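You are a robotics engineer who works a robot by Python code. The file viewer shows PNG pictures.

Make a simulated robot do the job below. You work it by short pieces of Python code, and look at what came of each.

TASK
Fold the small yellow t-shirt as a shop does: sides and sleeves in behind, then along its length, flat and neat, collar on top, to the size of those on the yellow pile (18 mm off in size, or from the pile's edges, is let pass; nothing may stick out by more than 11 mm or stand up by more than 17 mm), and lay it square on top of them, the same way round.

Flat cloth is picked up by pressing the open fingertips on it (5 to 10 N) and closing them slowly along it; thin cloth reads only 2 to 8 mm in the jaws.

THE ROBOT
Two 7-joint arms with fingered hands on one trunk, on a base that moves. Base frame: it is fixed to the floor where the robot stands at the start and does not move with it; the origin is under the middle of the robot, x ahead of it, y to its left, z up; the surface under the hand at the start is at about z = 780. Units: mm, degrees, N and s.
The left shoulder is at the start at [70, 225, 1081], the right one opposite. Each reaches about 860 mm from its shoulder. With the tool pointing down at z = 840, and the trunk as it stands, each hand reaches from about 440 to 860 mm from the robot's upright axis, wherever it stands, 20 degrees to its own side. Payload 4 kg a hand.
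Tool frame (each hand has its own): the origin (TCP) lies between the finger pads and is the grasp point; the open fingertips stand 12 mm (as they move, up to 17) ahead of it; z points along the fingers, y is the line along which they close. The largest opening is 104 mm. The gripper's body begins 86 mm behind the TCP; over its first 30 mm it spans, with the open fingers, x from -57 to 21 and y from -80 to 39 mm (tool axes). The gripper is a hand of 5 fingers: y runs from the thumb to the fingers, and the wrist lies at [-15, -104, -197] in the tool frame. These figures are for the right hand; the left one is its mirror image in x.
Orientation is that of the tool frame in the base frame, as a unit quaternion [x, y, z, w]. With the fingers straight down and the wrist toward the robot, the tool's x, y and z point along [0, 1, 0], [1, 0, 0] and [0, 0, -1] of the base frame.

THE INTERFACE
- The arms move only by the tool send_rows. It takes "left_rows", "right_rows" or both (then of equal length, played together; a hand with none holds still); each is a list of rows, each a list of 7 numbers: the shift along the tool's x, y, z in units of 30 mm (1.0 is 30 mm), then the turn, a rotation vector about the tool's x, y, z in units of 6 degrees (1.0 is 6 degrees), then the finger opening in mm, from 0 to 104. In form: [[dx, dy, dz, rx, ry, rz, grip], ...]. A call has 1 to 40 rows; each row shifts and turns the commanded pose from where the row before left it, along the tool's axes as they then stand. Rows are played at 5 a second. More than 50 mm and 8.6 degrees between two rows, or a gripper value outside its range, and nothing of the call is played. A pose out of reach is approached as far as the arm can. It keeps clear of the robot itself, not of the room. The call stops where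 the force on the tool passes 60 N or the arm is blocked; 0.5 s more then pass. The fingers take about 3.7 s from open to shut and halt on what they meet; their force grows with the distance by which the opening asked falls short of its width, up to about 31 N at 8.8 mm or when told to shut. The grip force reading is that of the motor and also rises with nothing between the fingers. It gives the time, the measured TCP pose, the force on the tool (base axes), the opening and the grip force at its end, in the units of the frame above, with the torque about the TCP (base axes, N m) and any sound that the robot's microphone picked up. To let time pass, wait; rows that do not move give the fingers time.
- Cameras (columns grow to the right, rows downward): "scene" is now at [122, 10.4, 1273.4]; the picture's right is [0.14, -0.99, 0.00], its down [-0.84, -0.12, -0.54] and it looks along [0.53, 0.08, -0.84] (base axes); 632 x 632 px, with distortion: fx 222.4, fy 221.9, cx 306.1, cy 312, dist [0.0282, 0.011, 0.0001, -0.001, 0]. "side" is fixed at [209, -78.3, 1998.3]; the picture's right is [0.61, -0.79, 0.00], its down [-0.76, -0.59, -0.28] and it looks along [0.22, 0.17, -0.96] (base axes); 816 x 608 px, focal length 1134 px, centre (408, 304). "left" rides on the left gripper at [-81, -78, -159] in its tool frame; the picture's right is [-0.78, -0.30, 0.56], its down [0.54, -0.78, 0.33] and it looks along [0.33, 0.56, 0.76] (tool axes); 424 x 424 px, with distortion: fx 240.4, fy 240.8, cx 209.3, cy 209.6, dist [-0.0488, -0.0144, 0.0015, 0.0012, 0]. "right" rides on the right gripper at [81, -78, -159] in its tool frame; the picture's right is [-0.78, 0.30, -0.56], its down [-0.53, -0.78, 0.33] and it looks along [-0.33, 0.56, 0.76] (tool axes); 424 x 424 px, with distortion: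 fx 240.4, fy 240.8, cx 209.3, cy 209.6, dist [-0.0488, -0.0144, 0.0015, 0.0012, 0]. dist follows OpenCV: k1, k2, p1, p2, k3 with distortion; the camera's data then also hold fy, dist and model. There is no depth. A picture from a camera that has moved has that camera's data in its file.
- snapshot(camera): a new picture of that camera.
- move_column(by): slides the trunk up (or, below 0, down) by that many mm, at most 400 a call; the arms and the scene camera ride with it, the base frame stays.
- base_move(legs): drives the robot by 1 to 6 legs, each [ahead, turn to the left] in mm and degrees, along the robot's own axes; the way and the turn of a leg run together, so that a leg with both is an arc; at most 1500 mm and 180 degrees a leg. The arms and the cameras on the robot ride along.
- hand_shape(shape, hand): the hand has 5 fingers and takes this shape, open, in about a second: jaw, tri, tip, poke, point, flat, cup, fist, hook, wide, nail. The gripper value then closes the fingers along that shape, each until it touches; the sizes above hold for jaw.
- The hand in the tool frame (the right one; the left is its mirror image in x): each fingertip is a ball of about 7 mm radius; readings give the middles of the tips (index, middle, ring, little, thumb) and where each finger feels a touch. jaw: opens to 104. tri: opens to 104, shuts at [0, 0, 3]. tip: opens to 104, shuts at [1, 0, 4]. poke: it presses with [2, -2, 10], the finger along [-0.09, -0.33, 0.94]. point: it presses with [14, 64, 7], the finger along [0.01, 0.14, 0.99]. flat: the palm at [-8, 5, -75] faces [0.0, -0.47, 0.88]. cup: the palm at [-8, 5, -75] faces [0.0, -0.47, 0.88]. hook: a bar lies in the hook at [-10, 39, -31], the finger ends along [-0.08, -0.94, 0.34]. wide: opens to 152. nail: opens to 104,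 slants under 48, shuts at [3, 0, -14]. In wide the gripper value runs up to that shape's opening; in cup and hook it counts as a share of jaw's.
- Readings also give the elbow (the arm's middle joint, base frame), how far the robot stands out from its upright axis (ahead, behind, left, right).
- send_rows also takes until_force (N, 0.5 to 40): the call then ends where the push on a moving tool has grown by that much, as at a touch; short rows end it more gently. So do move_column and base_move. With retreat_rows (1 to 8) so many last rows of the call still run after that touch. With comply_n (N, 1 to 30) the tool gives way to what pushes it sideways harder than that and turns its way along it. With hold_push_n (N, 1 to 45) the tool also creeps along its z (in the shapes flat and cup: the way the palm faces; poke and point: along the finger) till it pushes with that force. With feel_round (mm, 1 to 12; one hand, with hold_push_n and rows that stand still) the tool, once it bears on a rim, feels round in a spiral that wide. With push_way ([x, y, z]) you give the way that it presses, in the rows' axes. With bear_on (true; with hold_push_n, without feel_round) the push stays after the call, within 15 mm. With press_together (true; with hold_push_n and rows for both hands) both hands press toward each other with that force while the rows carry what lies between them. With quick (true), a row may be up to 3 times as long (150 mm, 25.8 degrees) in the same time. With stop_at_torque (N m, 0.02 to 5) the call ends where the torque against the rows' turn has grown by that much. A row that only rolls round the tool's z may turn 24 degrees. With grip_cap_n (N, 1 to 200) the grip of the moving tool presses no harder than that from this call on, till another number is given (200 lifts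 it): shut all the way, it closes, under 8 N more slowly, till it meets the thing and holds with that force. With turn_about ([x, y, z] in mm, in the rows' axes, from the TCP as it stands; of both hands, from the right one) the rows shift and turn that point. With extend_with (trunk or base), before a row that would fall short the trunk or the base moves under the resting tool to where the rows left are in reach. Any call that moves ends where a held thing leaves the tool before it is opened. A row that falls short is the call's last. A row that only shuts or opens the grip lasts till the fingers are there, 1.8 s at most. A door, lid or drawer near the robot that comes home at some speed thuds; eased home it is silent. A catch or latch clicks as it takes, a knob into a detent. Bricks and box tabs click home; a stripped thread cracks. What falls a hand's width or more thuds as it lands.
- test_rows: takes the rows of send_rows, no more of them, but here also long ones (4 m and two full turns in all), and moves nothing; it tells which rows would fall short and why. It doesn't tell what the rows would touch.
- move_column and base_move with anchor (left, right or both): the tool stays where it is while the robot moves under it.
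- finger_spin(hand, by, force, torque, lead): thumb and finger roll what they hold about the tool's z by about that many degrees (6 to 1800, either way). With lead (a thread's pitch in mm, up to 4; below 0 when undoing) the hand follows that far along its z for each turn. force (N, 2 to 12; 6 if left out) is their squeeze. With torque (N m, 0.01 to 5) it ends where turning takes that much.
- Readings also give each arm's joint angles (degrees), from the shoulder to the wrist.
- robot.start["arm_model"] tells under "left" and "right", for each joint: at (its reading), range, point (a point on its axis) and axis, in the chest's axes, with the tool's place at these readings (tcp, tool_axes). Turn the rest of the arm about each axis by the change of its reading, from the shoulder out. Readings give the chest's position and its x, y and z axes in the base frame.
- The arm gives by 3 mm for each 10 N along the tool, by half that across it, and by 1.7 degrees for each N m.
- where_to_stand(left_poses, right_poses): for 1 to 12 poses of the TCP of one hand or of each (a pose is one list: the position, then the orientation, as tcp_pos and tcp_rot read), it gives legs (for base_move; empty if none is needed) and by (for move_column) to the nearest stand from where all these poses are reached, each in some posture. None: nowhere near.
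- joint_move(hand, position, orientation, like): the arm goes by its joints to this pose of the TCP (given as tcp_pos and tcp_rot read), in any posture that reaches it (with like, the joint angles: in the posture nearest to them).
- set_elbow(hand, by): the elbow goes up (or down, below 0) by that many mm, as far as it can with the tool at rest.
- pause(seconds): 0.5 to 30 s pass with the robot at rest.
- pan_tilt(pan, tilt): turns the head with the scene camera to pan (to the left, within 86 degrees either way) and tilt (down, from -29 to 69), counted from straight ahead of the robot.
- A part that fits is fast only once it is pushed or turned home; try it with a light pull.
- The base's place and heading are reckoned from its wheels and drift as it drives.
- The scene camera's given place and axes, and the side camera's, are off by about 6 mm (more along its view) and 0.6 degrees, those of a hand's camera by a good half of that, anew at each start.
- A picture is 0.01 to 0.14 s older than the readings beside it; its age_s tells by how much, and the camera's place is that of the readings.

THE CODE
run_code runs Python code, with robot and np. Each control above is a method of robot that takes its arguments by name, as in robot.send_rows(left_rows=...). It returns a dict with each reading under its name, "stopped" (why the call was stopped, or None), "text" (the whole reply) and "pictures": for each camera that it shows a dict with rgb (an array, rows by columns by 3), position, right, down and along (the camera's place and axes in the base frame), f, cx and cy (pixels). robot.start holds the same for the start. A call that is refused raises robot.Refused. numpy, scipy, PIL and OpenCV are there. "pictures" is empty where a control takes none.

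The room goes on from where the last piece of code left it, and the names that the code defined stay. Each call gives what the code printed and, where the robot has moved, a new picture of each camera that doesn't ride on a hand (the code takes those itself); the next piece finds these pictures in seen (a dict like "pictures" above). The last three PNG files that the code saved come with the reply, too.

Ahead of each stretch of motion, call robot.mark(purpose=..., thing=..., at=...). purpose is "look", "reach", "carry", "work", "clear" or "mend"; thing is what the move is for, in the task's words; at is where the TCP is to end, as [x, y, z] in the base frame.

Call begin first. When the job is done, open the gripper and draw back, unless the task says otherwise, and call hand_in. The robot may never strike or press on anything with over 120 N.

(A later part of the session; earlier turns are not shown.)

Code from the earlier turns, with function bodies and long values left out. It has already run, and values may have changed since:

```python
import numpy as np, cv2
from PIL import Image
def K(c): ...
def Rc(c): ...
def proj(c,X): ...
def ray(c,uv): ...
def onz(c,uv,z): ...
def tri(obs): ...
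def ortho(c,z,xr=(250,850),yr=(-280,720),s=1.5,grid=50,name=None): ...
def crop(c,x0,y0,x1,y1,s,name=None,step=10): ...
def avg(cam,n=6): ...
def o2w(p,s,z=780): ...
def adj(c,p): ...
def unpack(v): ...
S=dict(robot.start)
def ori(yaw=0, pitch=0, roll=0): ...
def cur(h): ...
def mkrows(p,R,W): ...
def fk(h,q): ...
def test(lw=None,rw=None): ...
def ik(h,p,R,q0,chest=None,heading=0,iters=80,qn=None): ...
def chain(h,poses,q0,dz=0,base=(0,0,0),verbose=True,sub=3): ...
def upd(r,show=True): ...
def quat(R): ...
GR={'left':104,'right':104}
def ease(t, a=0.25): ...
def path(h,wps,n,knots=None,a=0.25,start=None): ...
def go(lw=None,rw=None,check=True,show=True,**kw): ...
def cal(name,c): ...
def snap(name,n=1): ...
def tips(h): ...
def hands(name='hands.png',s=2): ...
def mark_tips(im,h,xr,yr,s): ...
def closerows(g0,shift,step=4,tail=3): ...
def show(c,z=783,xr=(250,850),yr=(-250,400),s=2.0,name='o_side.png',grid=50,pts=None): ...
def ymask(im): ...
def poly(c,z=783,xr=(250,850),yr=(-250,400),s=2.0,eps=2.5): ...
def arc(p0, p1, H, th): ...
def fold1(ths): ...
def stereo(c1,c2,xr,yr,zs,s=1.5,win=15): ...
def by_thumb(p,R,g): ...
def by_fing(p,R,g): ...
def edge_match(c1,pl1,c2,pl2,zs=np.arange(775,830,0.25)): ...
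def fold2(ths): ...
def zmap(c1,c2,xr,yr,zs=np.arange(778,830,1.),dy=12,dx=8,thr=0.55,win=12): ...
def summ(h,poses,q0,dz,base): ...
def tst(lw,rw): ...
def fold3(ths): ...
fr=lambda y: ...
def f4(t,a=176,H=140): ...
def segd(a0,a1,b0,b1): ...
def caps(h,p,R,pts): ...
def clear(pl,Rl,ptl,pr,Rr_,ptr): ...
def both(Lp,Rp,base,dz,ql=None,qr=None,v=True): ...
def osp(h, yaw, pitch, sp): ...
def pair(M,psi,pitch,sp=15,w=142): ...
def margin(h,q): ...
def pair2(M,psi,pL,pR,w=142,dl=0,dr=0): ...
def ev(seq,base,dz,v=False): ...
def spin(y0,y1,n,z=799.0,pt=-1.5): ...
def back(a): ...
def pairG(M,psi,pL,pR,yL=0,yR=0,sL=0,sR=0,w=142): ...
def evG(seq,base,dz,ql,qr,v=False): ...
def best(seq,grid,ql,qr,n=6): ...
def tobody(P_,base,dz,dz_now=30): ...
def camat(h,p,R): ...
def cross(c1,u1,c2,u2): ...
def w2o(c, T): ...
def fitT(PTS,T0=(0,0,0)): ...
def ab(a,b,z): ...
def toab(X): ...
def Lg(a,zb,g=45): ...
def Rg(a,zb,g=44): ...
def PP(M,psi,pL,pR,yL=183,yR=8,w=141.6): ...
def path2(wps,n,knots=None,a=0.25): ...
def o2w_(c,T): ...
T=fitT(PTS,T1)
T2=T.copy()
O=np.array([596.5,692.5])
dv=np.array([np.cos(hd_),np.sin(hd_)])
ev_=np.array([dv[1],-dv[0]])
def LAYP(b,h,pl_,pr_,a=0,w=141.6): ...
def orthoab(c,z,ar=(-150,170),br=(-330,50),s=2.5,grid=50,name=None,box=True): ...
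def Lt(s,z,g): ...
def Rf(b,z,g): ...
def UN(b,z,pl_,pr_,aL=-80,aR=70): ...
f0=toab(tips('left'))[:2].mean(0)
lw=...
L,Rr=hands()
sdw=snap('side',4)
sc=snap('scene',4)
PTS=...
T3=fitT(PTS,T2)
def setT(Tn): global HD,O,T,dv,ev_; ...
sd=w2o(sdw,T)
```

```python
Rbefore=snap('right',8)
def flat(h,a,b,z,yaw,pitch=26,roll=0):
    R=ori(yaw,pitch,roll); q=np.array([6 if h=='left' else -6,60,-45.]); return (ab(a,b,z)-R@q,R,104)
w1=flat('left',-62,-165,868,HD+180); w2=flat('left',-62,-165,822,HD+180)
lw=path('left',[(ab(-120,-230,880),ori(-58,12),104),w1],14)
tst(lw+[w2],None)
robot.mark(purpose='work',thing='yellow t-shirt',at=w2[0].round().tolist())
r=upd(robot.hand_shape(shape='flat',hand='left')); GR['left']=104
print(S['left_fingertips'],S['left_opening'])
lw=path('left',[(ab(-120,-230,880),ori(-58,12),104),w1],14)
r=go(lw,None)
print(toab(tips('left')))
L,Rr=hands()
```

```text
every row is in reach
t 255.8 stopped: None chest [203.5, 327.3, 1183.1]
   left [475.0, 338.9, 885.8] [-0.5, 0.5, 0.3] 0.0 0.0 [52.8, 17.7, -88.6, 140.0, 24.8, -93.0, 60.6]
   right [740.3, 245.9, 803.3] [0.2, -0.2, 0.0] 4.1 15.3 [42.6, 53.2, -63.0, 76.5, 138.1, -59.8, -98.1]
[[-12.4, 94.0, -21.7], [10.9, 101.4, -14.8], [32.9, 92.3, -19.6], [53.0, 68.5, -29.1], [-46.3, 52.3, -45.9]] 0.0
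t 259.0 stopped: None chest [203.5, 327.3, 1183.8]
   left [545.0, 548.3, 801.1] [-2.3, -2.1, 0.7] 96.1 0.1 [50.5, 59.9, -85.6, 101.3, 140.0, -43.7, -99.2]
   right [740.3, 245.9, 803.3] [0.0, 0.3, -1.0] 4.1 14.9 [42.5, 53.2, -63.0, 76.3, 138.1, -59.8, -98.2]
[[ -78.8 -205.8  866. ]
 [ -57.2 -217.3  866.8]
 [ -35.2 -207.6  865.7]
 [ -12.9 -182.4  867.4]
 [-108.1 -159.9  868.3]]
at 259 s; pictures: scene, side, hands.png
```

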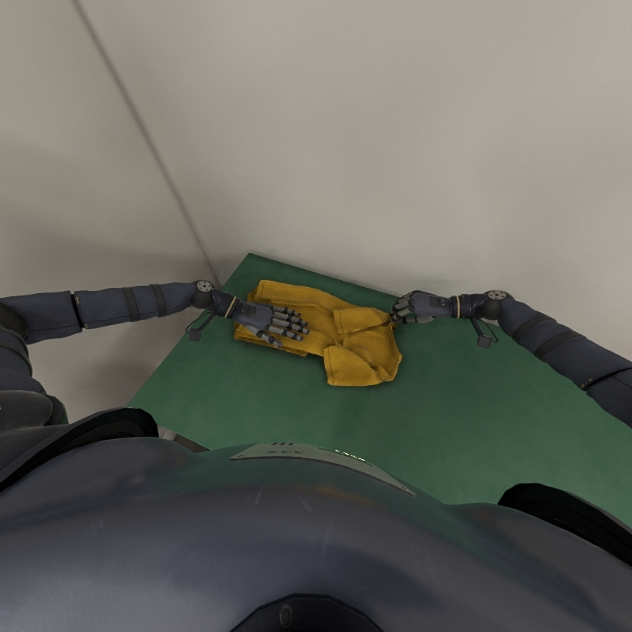

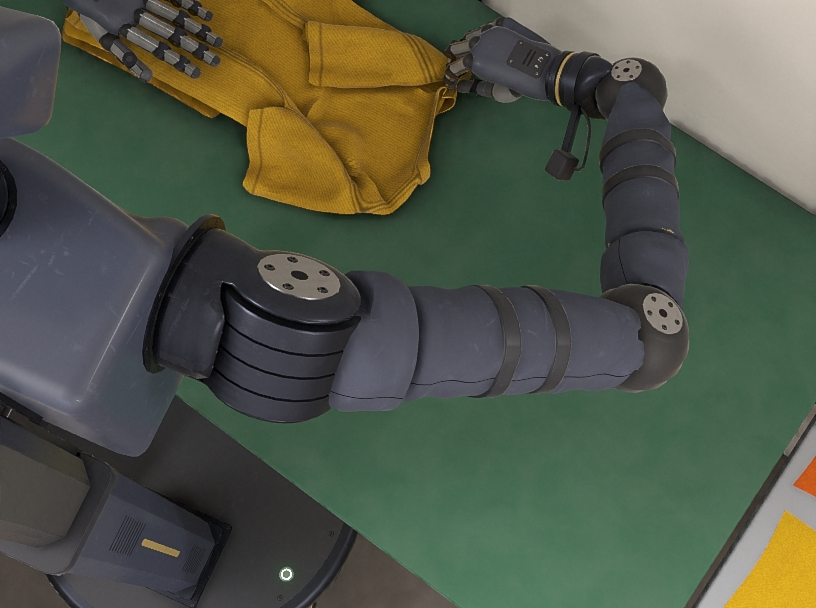

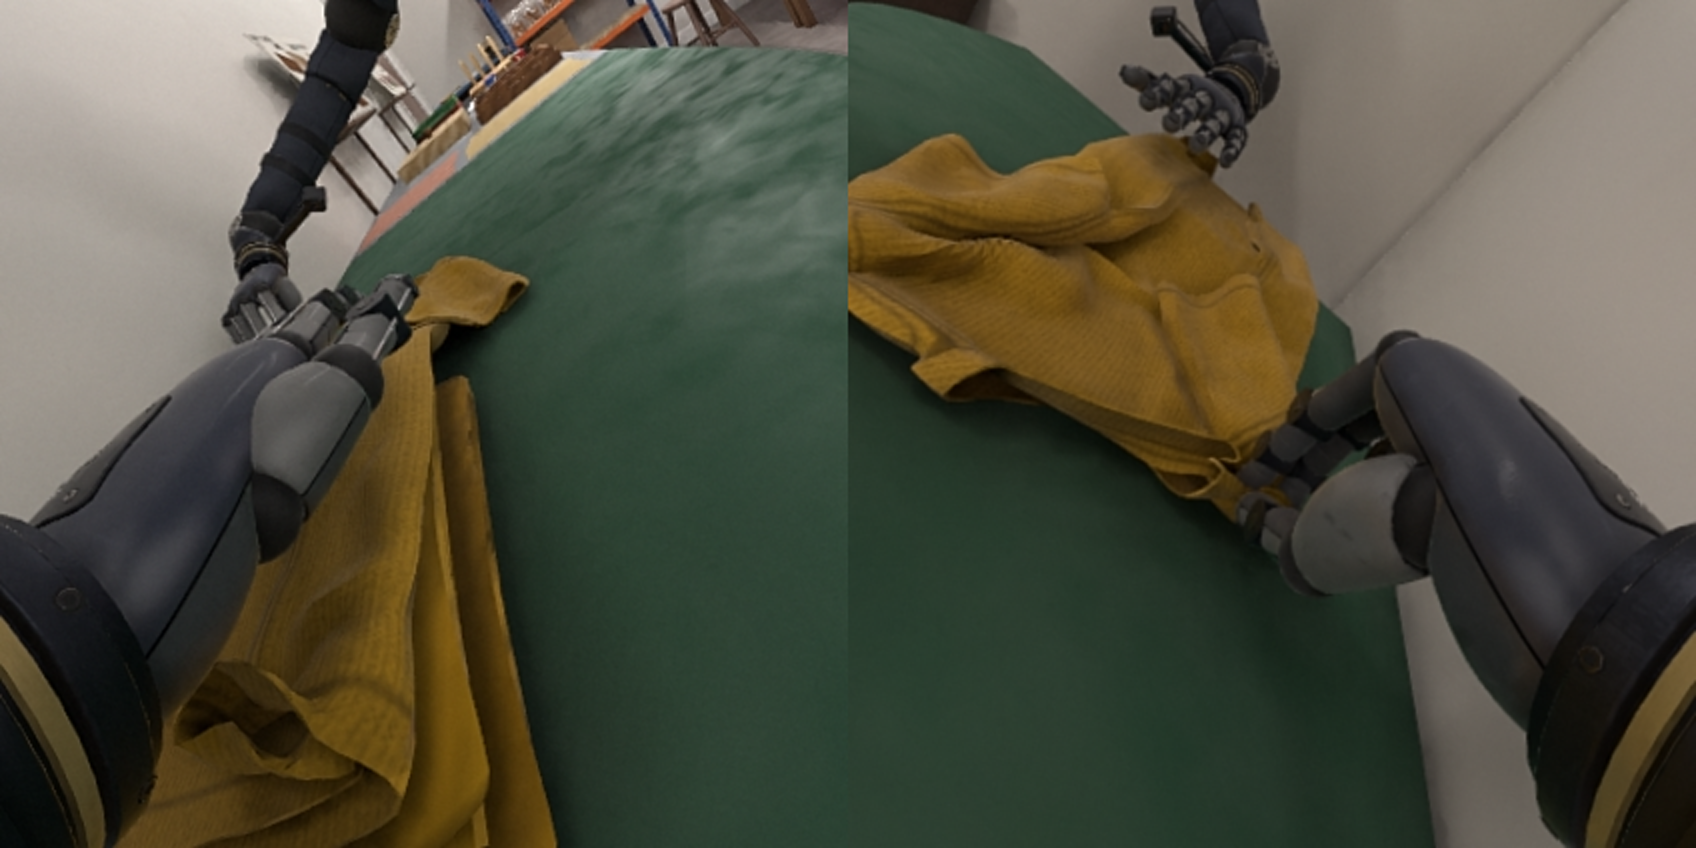

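```python
Lbefore=L; pL_before=cur('left')
w2=flat('left',-70,-165,828,HD+180,28)
r=go(path('left',[w2],7),None)
r=upd(robot.send_rows(left_rows=[[0,0,0,0,0,0,104]]*8,hold_push_n=15)); print(toab(tips('left')))
print([l for l in r['text'].split('\n') if 'touch' in l or 'mean' in l])
Lp=snap('left',2);Rp=snap('right',2)
r=go(path('left',[(pL_before[0],pL_before[1],104)],6),None)
L=snap('left',4);Rr=snap('right',8)
Image.fromarray(np.vstack([np.hstack([crop(c,70,150,300,424,2.4) for c in (Lbefore,Lp,L)]),np.hstack([crop(c,70,30,300,160,2.4) for c in (Rbefore,Rp,Rr)])])).save('a.png')
```

```text
t 260.9 stopped: None chest [203.3, 327.2, 1183.9]
   left [538.2, 545.2, 763.0] [1.5, -0.1, 8.6] 96.1 0.0 [44.2, 57.1, -83.5, 95.9, 142.0, -44.5, -106.0]
   right [740.2, 245.8, 803.3] [0.0, 0.4, -0.7] 4.1 14.8 [42.5, 53.2, -63.0, 76.3, 138.1, -59.8, -98.3]
t 263.0 stopped: None chest [202.6, 326.8, 1183.8]
   left [538.8, 544.4, 763.1] [1.1, 0.3, 14.7] 96.1 0.1 [43.8, 56.9, -83.1, 95.7, 142.2, -44.7, -106.6]
   right [739.7, 245.7, 803.7] [0.3, 0.0, -0.8] 4.1 15.4 [42.5, 53.2, -63.0, 76.3, 138.1, -59.8, -98.3]
[[ -86.6 -206.8  830.5]
 [ -63.5 -217.6  830.8]
 [ -42.4 -208.7  830.6]
 [ -19.  -183.3  830.8]
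 [-113.6 -161.9  831. ]]
['left_mean force: [0.94, 0.54, 14.0]', 'right_mean force: [0.05, 0.23, -0.85]']
t 264.5 stopped: None chest [203.4, 327.4, 1183.8]
   left [543.3, 548.7, 794.6] [-0.3, -0.7, -0.1] 0.0 0.1 [48.5, 59.4, -83.6, 100.5, 138.1, -44.6, -97.9]
   right [740.3, 246.0, 803.6] [0.1, 0.1, -0.7] 4.1 15.3 [42.5, 53.2, -63.0, 76.4, 138.1, -59.8, -98.2]
at 265 s; pictures: scene, side, a.png
```

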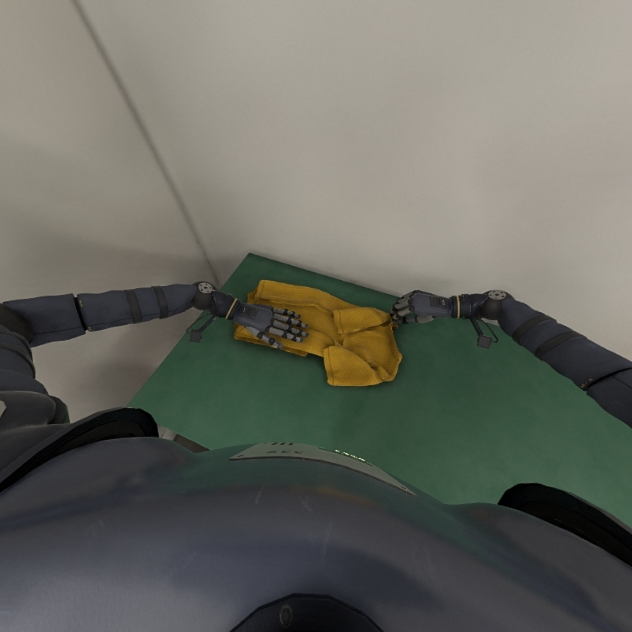

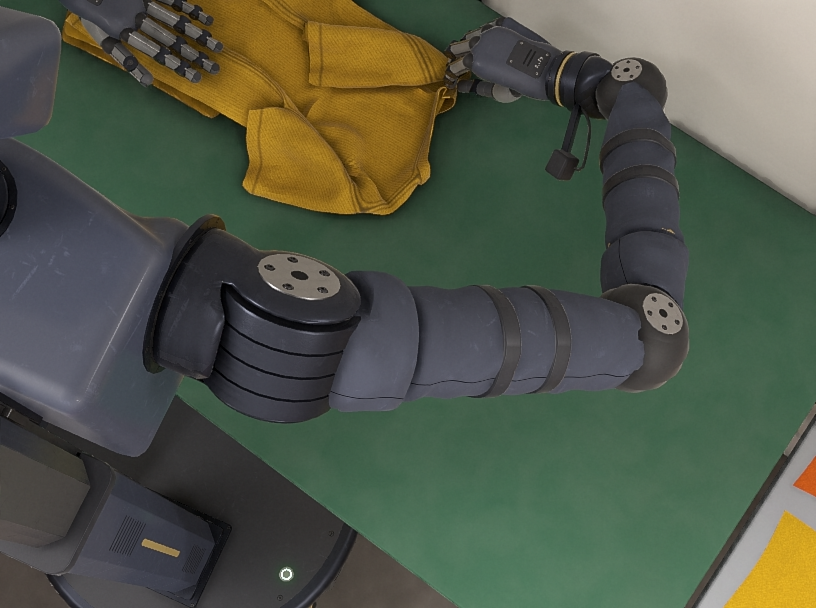

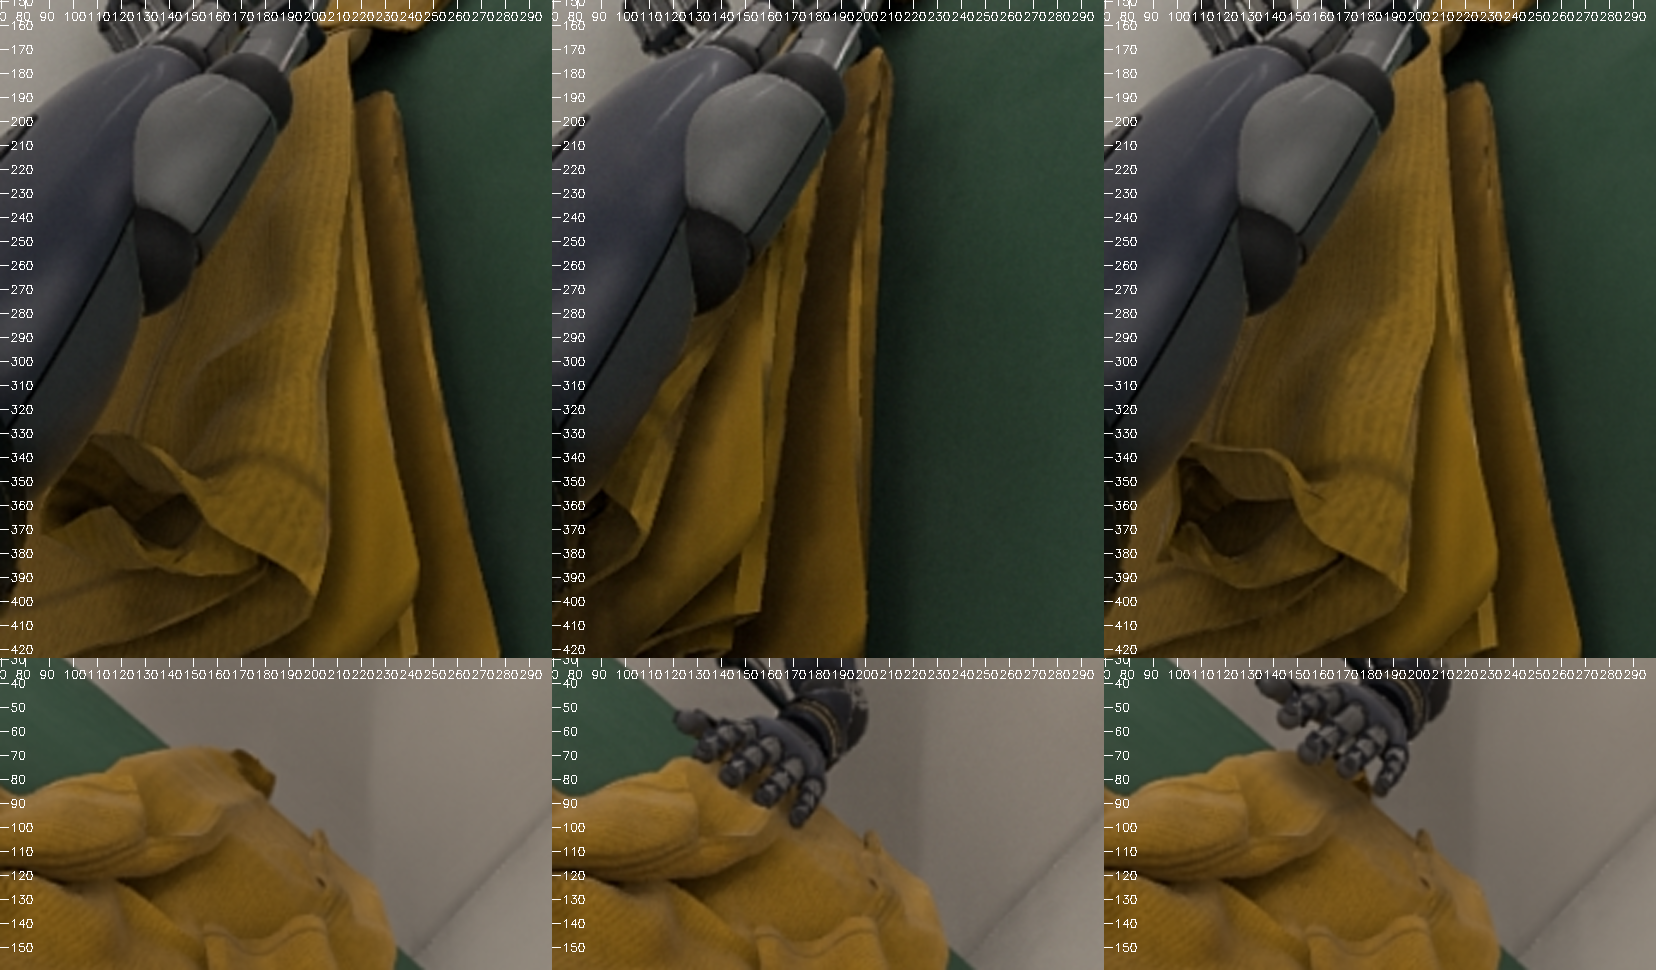

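```python
def ftip(h,a,b,z,yaw,pitch):
    R=ori(yaw,pitch); q=np.array([11 if h=='left' else -11,102,-14.5]); return (ab(a,b,z)-R@q,R,104)
yw=HD+180
lw=path('left',[ftip('left',-44,-110,850,yw,17),ftip('left',-42,-70,840,yw,15)],8,a=0.15)+[ftip('left',-42+k*0.6,b,z,yw,15) for k,(b,z) in enumerate([(-60,837),(-50,834.5),(-41,833),(-33,832),(-25,831.5),(-17,831.5),(-9,833),(-4,842),(-4,862)])]
tst(lw,None)
robot.mark(purpose='work',thing='yellow t-shirt',at=lw[-2][0].round().tolist())
r=go(lw,None); print(S['left_elbow'])
L,Rr=hands(); sdw=snap('side',4); sd=w2o(sdw,T); sc=snap('scene',4)
crop(sc,220,260,420,400,6,'a.png')
```

```text
every row is in reach
t 268.4 stopped: None chest [203.4, 327.3, 1184.6]
   left [530.7, 769.7, 821.5] [2.1, 0.5, -1.0] 0.0 0.0 [55.2, 71.5, -80.2, 81.3, 138.3, -71.2, -107.2]
   right [740.3, 245.9, 803.3] [0.2, 0.0, -0.5] 4.1 14.9 [42.5, 53.1, -63.0, 76.2, 138.1, -59.8, -98.3]
[244.0, 885.0, 1117.0]
at 268 s; pictures: scene, side, hands.png, a.png
```

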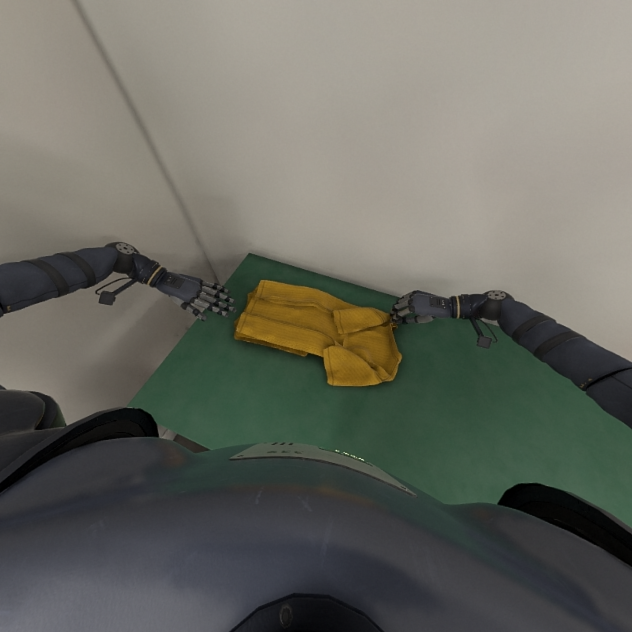

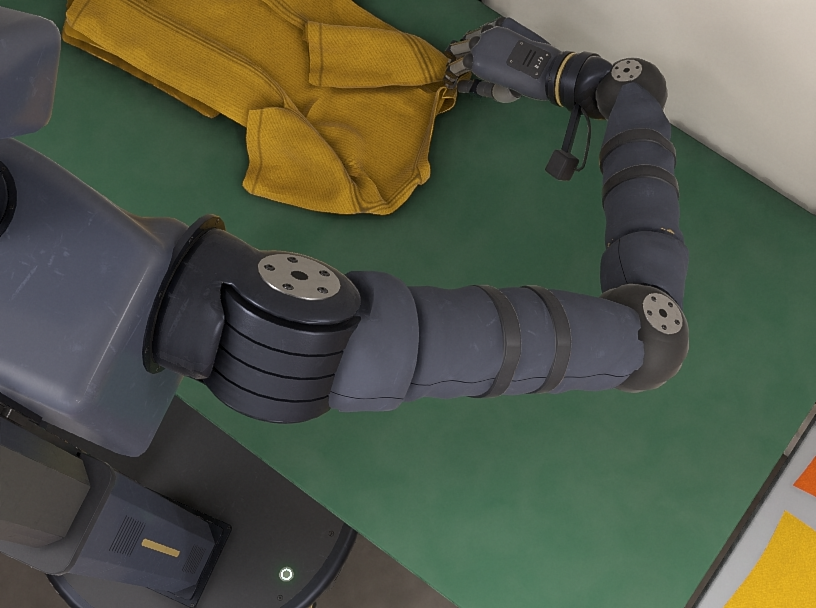

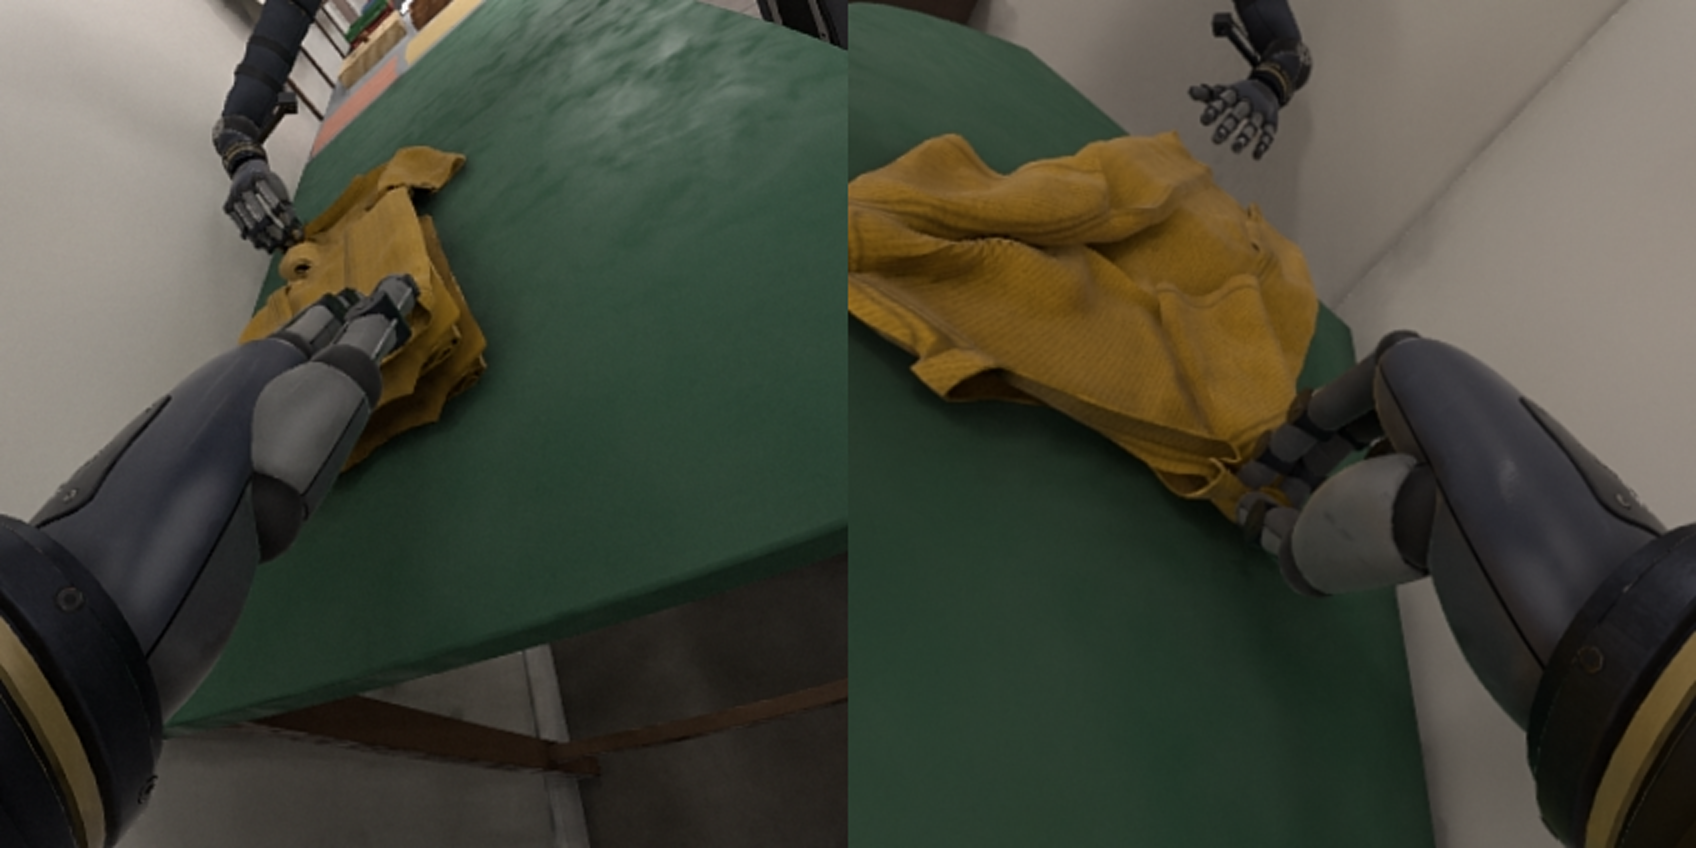

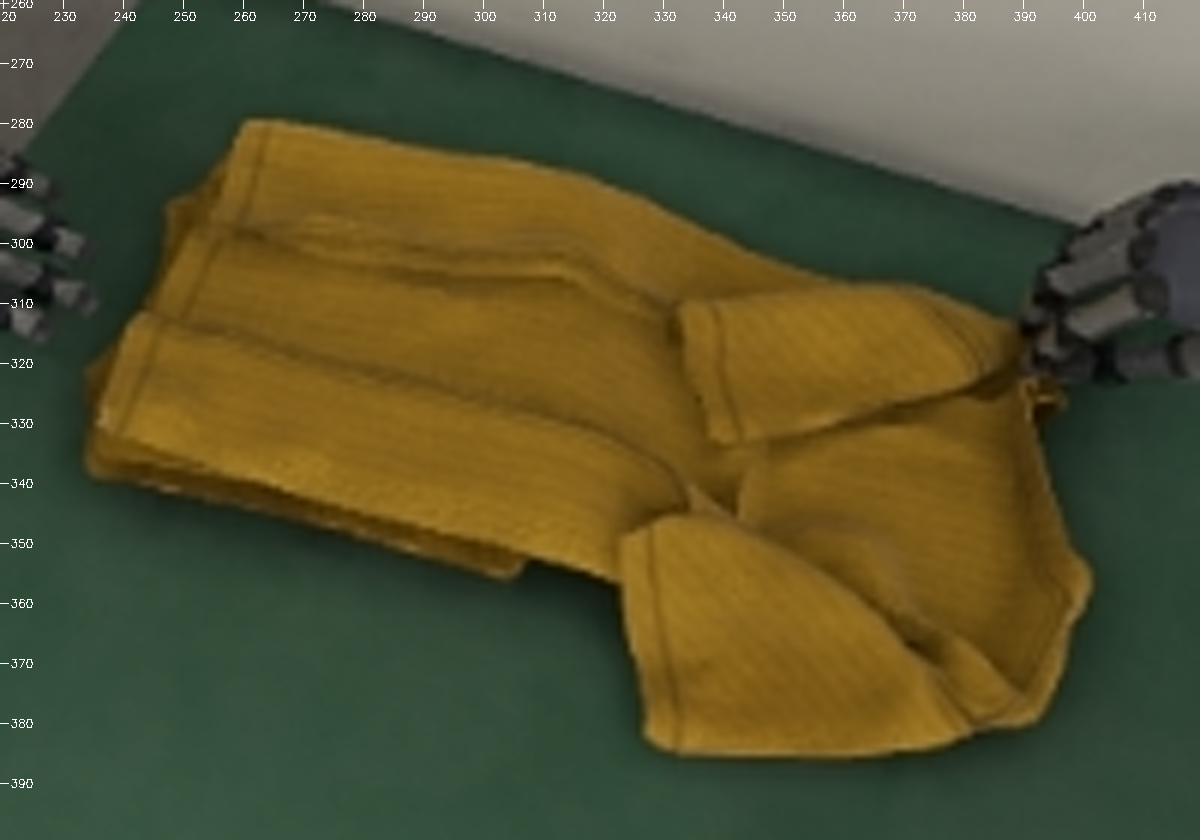

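```python
Image.fromarray(np.hstack([crop(L,170,60,250,130,10),crop(sdw,230,90,330,207,6)[:700]])).save('a.png')
orthoab(sd,800,(-200,140),(-500,-150),s=3.2,name='b.png')
for nm,o in [('cuff outer',[(sd,(244,185)),(L,(232,80)),(sc,(327,383))]),('cuff inner',[(sd,(248,110)),(sc,(323,349))])]:
    X,e=tri(o); print(nm,toab(X),e)
```

```text
cuff outer [[-146.3 -297.1  784. ]] [array([-0.6, -1.7]), array([ 0.9, -0.1]), array([0.7, 0.1])]
cuff inner [[ -76.4 -267.3  825. ]] [array([ 0.5, -2.4]), array([0. , 1.1])]
at 268 s; pictures: a.png, b.png
```

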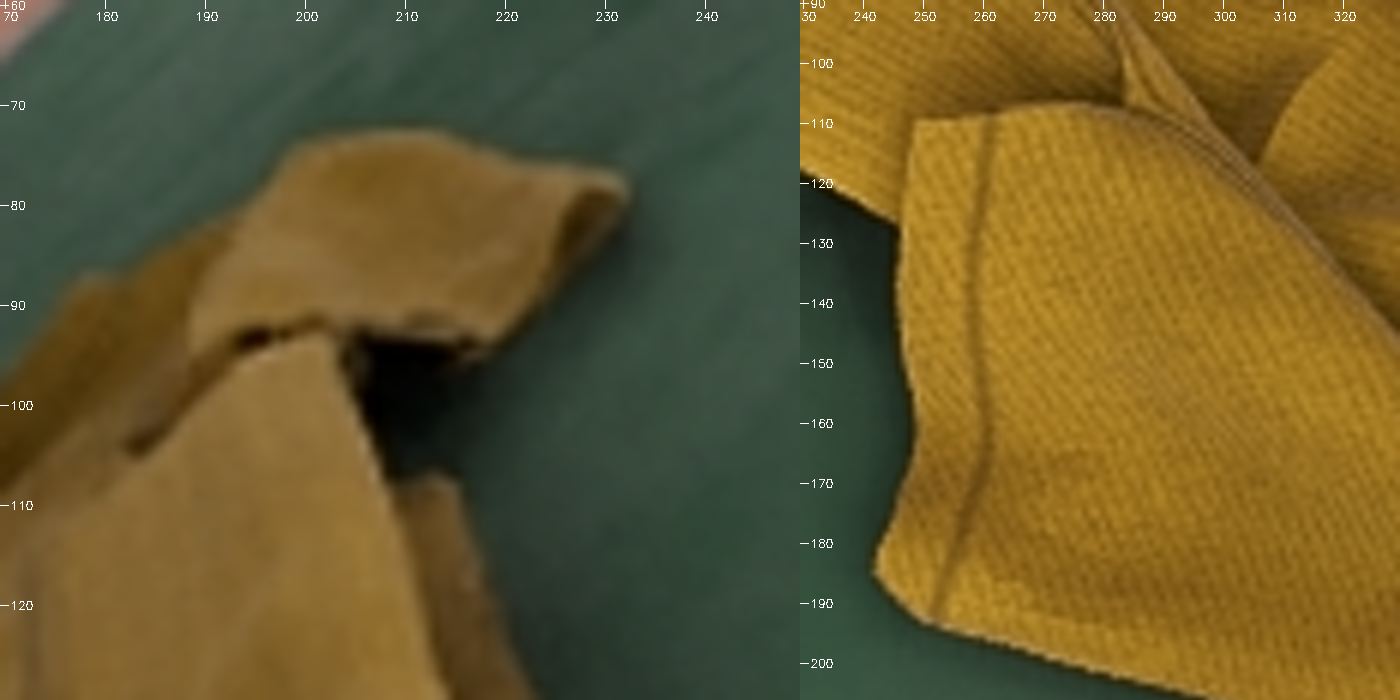

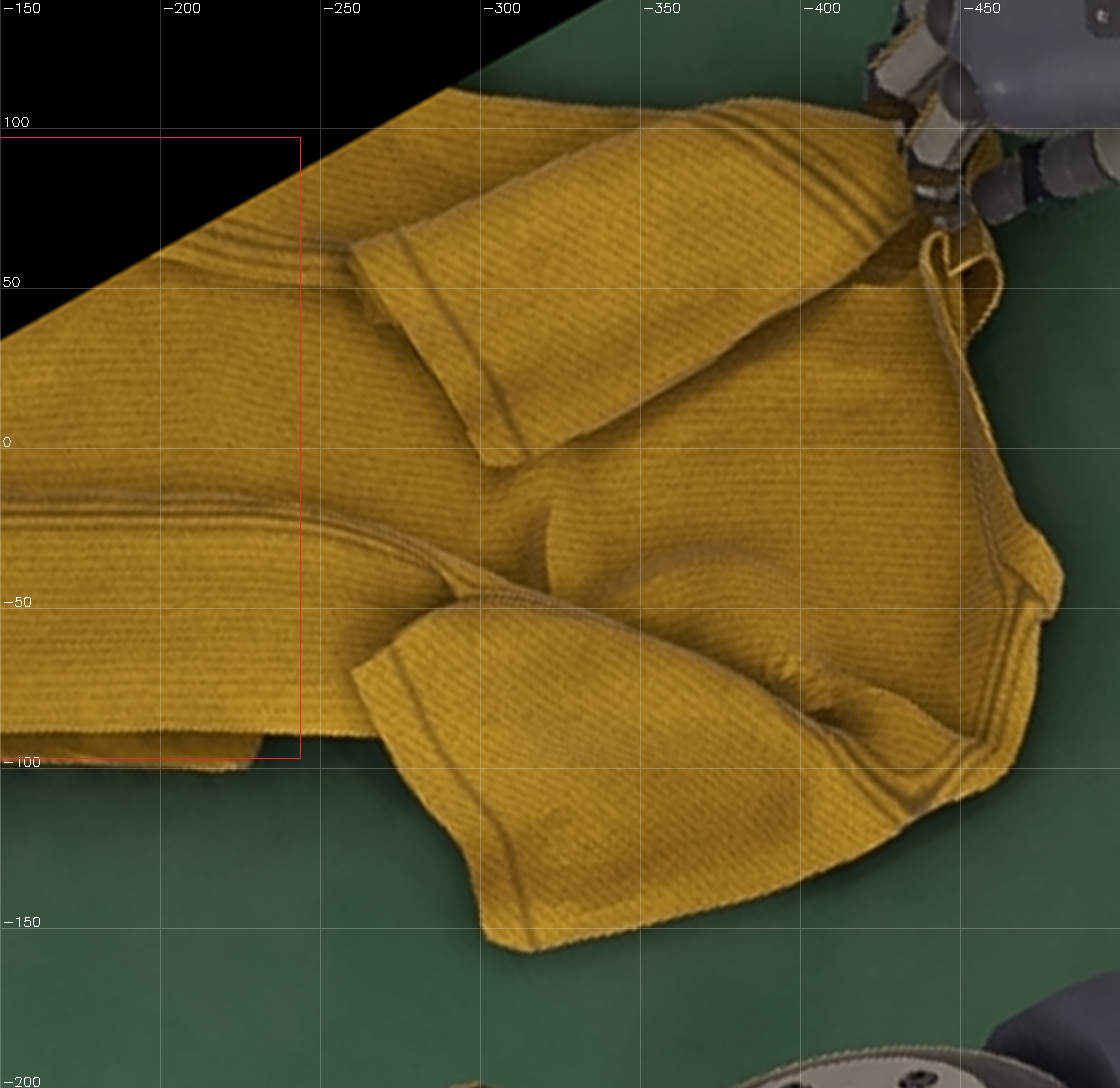

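```python
robot.mark(purpose='mend',thing='yellow t-shirt',at=ab(14,-322,800).round().tolist())
r=upd(robot.hand_shape(shape='jaw',hand='left')); GR['left']=104
RS=ori(28,12)
hv=by_thumb(ab(-4,-331,826),RS,26)
lw=path('left',[(ab(-40,20,885),ori(-72,10),85),(ab(-20,-170,900),ori(-25,8),50),hv],24,knots=[0,0.2,0.6,1],a=0.2)
tst(lw+[by_thumb(ab(-2,-331,795),RS,24),(ab(-40,-364,812),ori(45,12),0)],None)
r=go(lw,None)
print(toab(tips('left')))
L,Rr=hands(); sd=w2o(snap('side',3),T)
```

```text
t 269.3 stopped: None chest [203.4, 327.5, 1184.6]
   left [530.8, 770.0, 821.9] [2.1, 0.5, -1.1] 99.6 0.1 [55.3, 71.5, -80.2, 81.3, 138.3, -71.3, -107.1]
   right [740.3, 246.1, 803.4] [0.0, 0.1, -0.6] 4.1 14.7 [42.5, 53.1, -63.0, 76.2, 138.1, -59.8, -98.3]
every row is in reach
t 274.4 stopped: None chest [203.5, 327.3, 1184.0]
   left [654.5, 368.8, 834.2] [-1.2, 0.7, 0.9] 27.8 0.0 [48.6, 2.5, -86.3, 102.8, -0.2, -110.9, 95.5]
   right [740.4, 245.9, 803.4] [0.0, 0.5, -0.8] 4.1 14.7 [42.5, 53.2, -63.0, 76.3, 138.1, -59.8, -98.2]
[[  35.5 -323.9  834.6]
 [  29.5 -308.3  834.9]
 [  23.7 -292.6  838.8]
 [  18.3 -277.2  851.6]
 [  -3.8 -330.2  827.9]]
at 274 s; pictures: scene, side, hands.png
```

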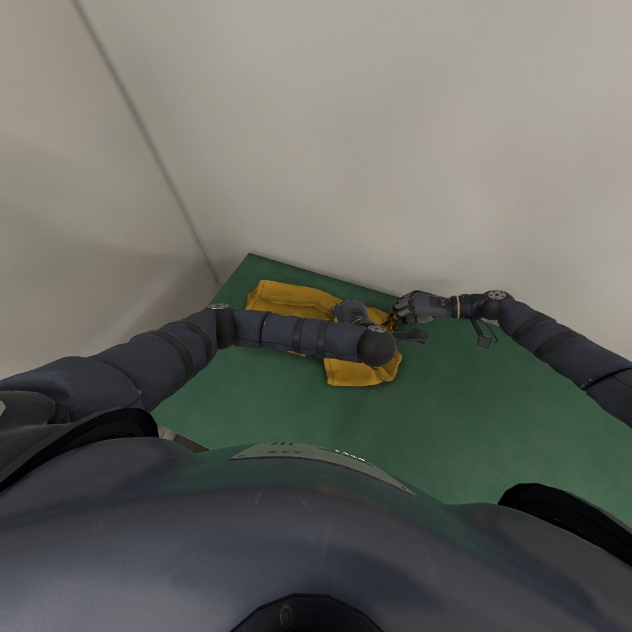

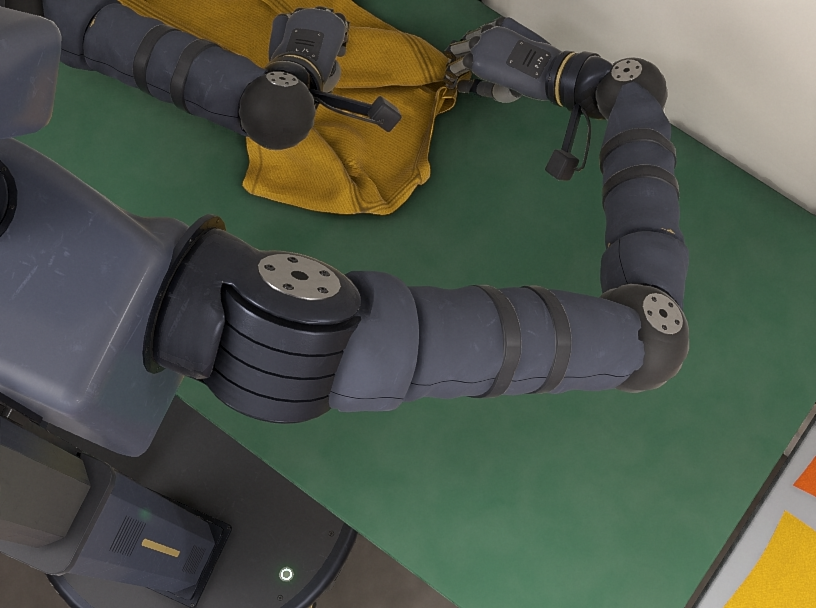

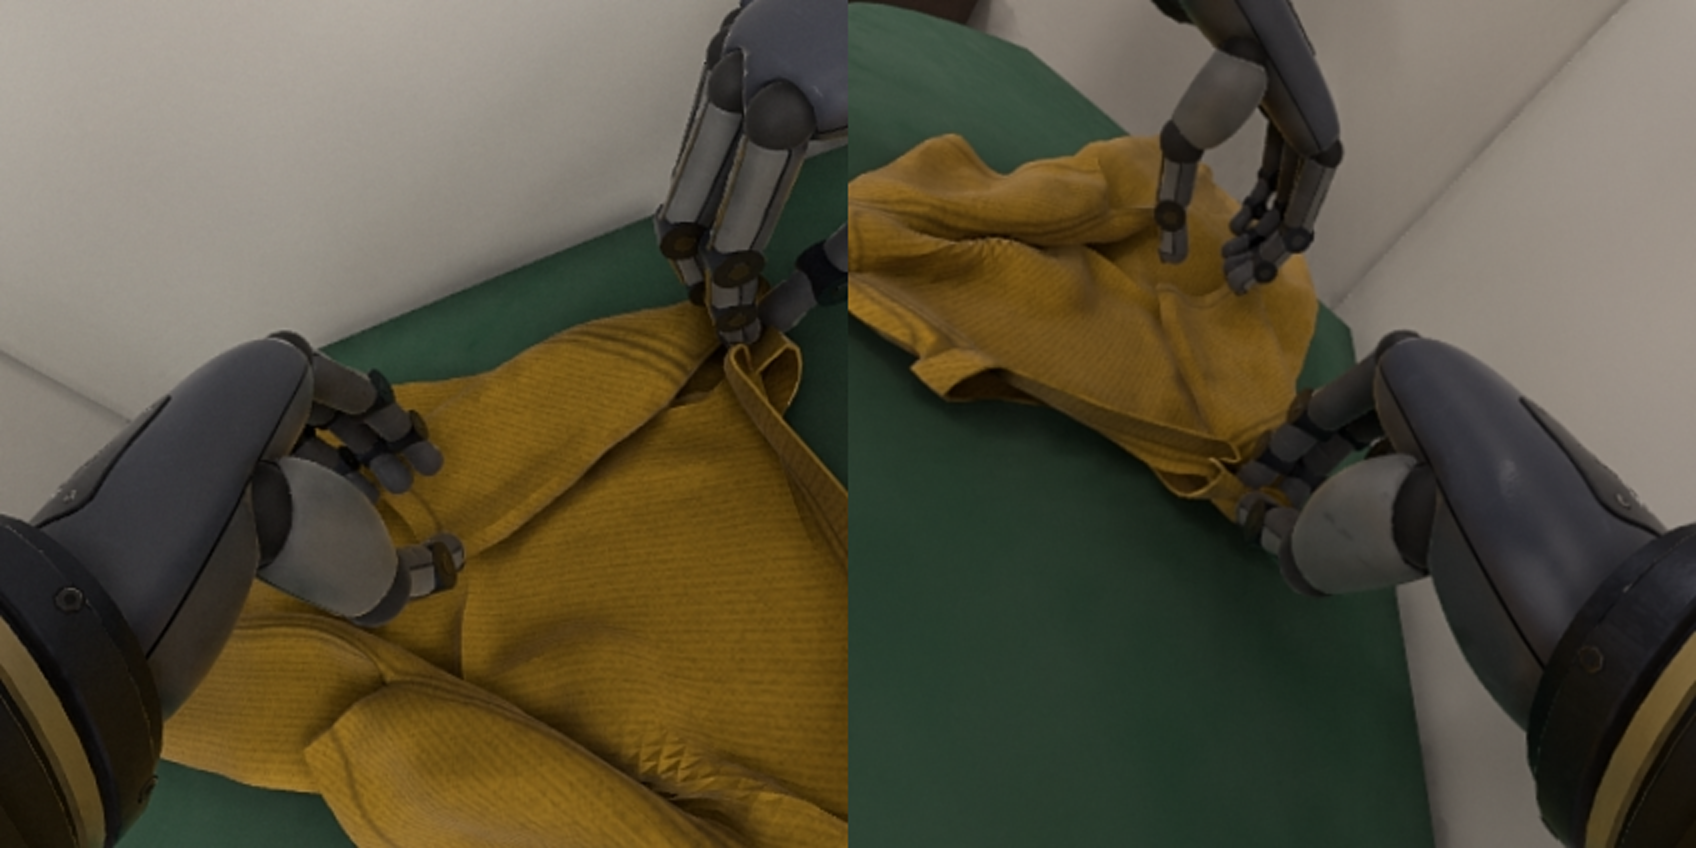

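```python
sd=w2o(snap('side',4),T); sc=snap('scene',2)
orthoab(sd,800,ar=(-220,220),br=(-540,50),s=2,name='o1.png')
L,Rr=hands()
```

```text
at 274 s; pictures: o1.png, hands.png
```

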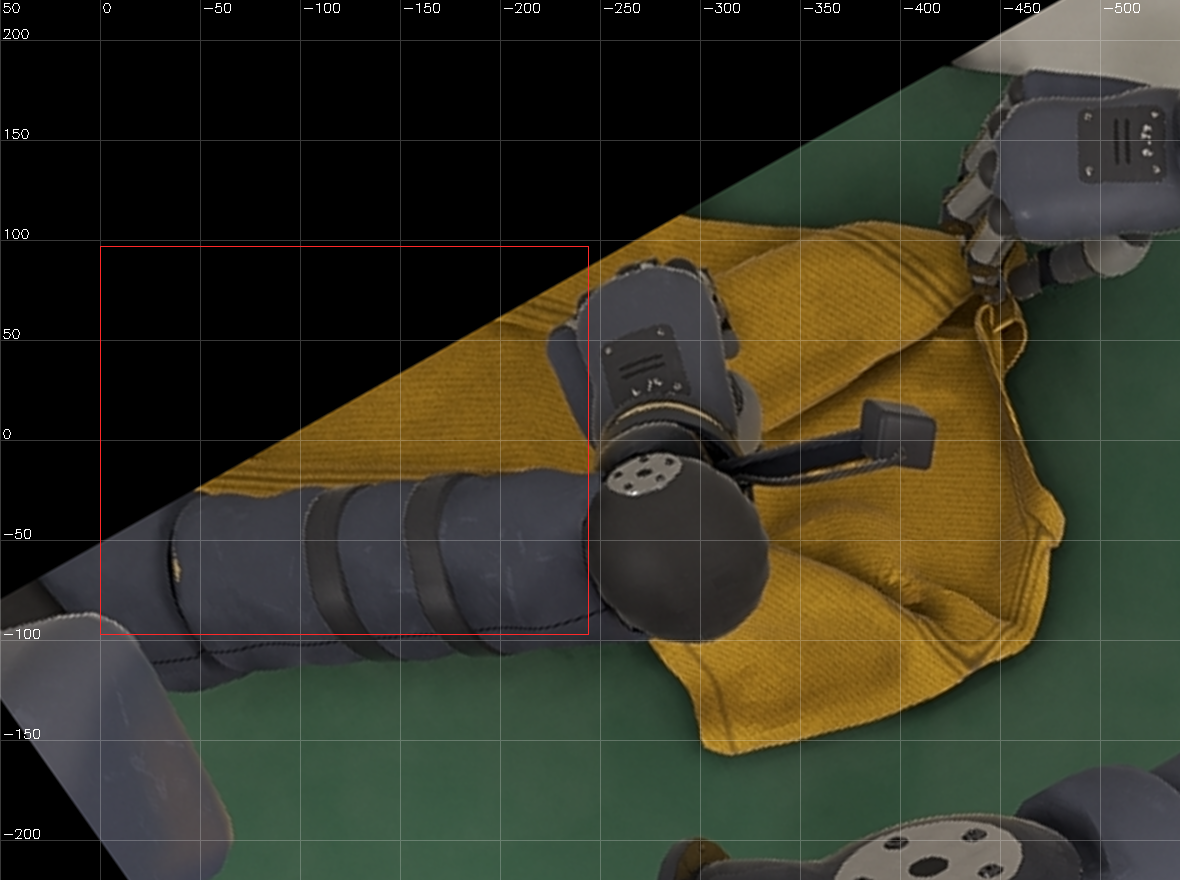

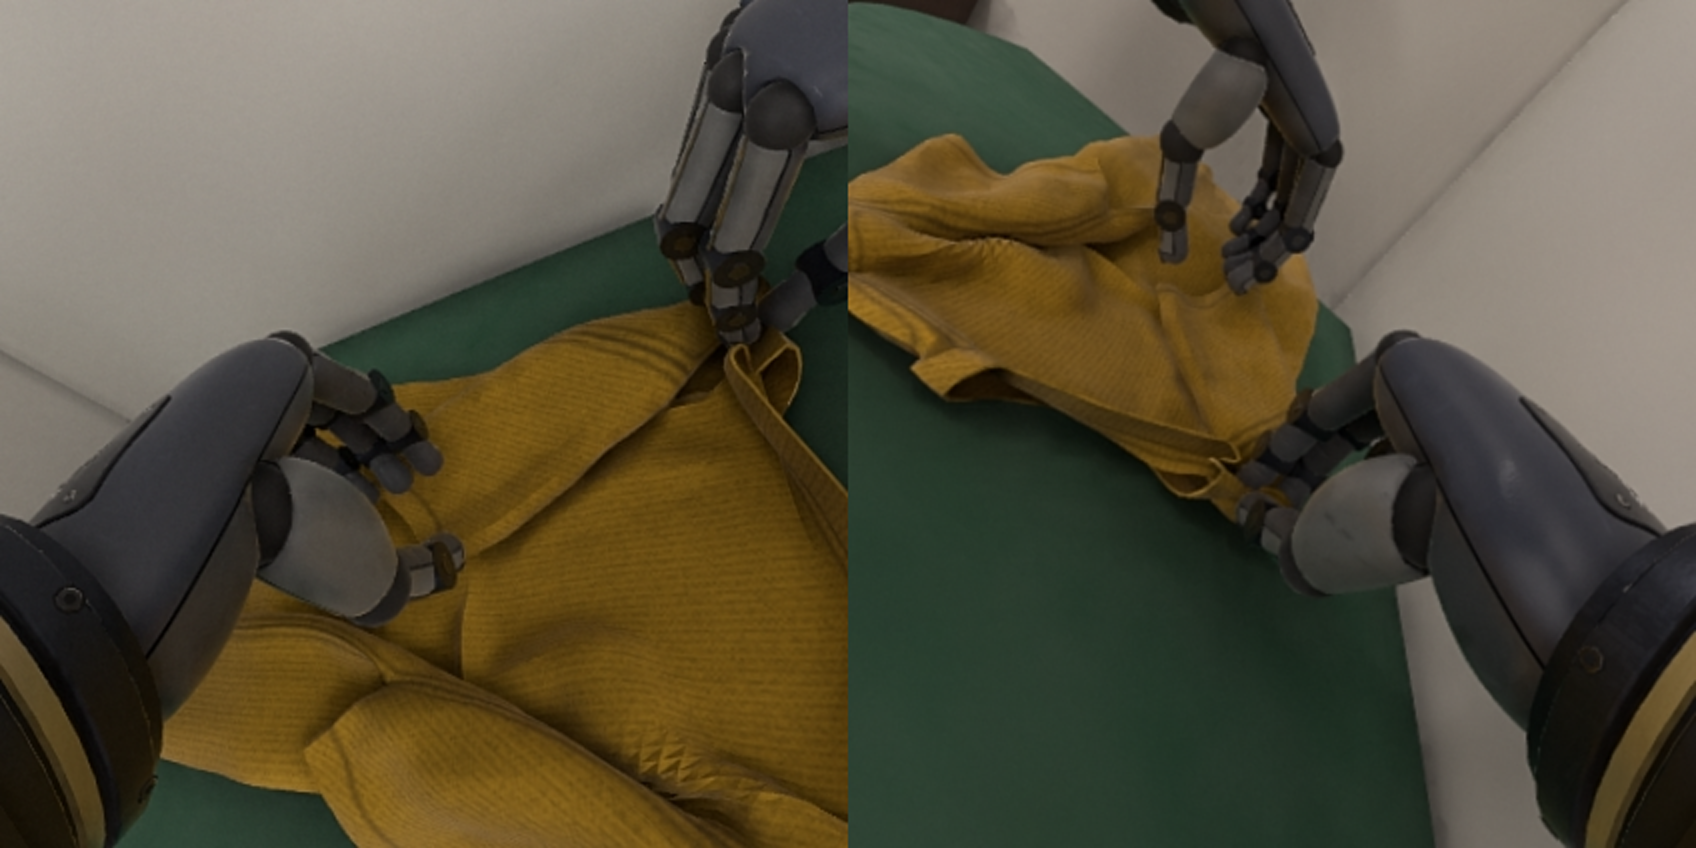

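```python
Image.fromarray(cv2.resize(sc['rgb'],None,fx=2,fy=2,interpolation=cv2.INTER_CUBIC)).save('sc.png')
crop(Rr,0,40,300,300,4,'r.png',20)
crop(L,60,130,424,424,3.5,'l.png',20)
print(tips('left'), [np.round(toab(t)) for t in tips('left')])
print([np.round(toab(t)) for t in tips('right')], S['right_opening'])
```

```text
[[675.59756062 372.9522337  834.56316796]
 [667.36473996 387.48978417 834.86365148]
 [659.25479953 402.09382154 838.77529546]
 [651.62404669 416.50246956 851.55780199]
 [637.69279733 360.80651343 827.92687391]] [array([[  36., -324.,  835.]]), array([[  30., -308.,  835.]]), array([[  24., -293.,  839.]]), array([[  18., -277.,  852.]]), array([[  -4., -330.,  828.]])]
[array([[  75., -449.,  805.]]), array([[  91., -452.,  804.]]), array([[ 109., -456.,  805.]]), array([[ 124., -459.,  817.]]), array([[  80., -462.,  802.]])] 4.1
at 274 s; pictures: sc.png, r.png, l.png
```

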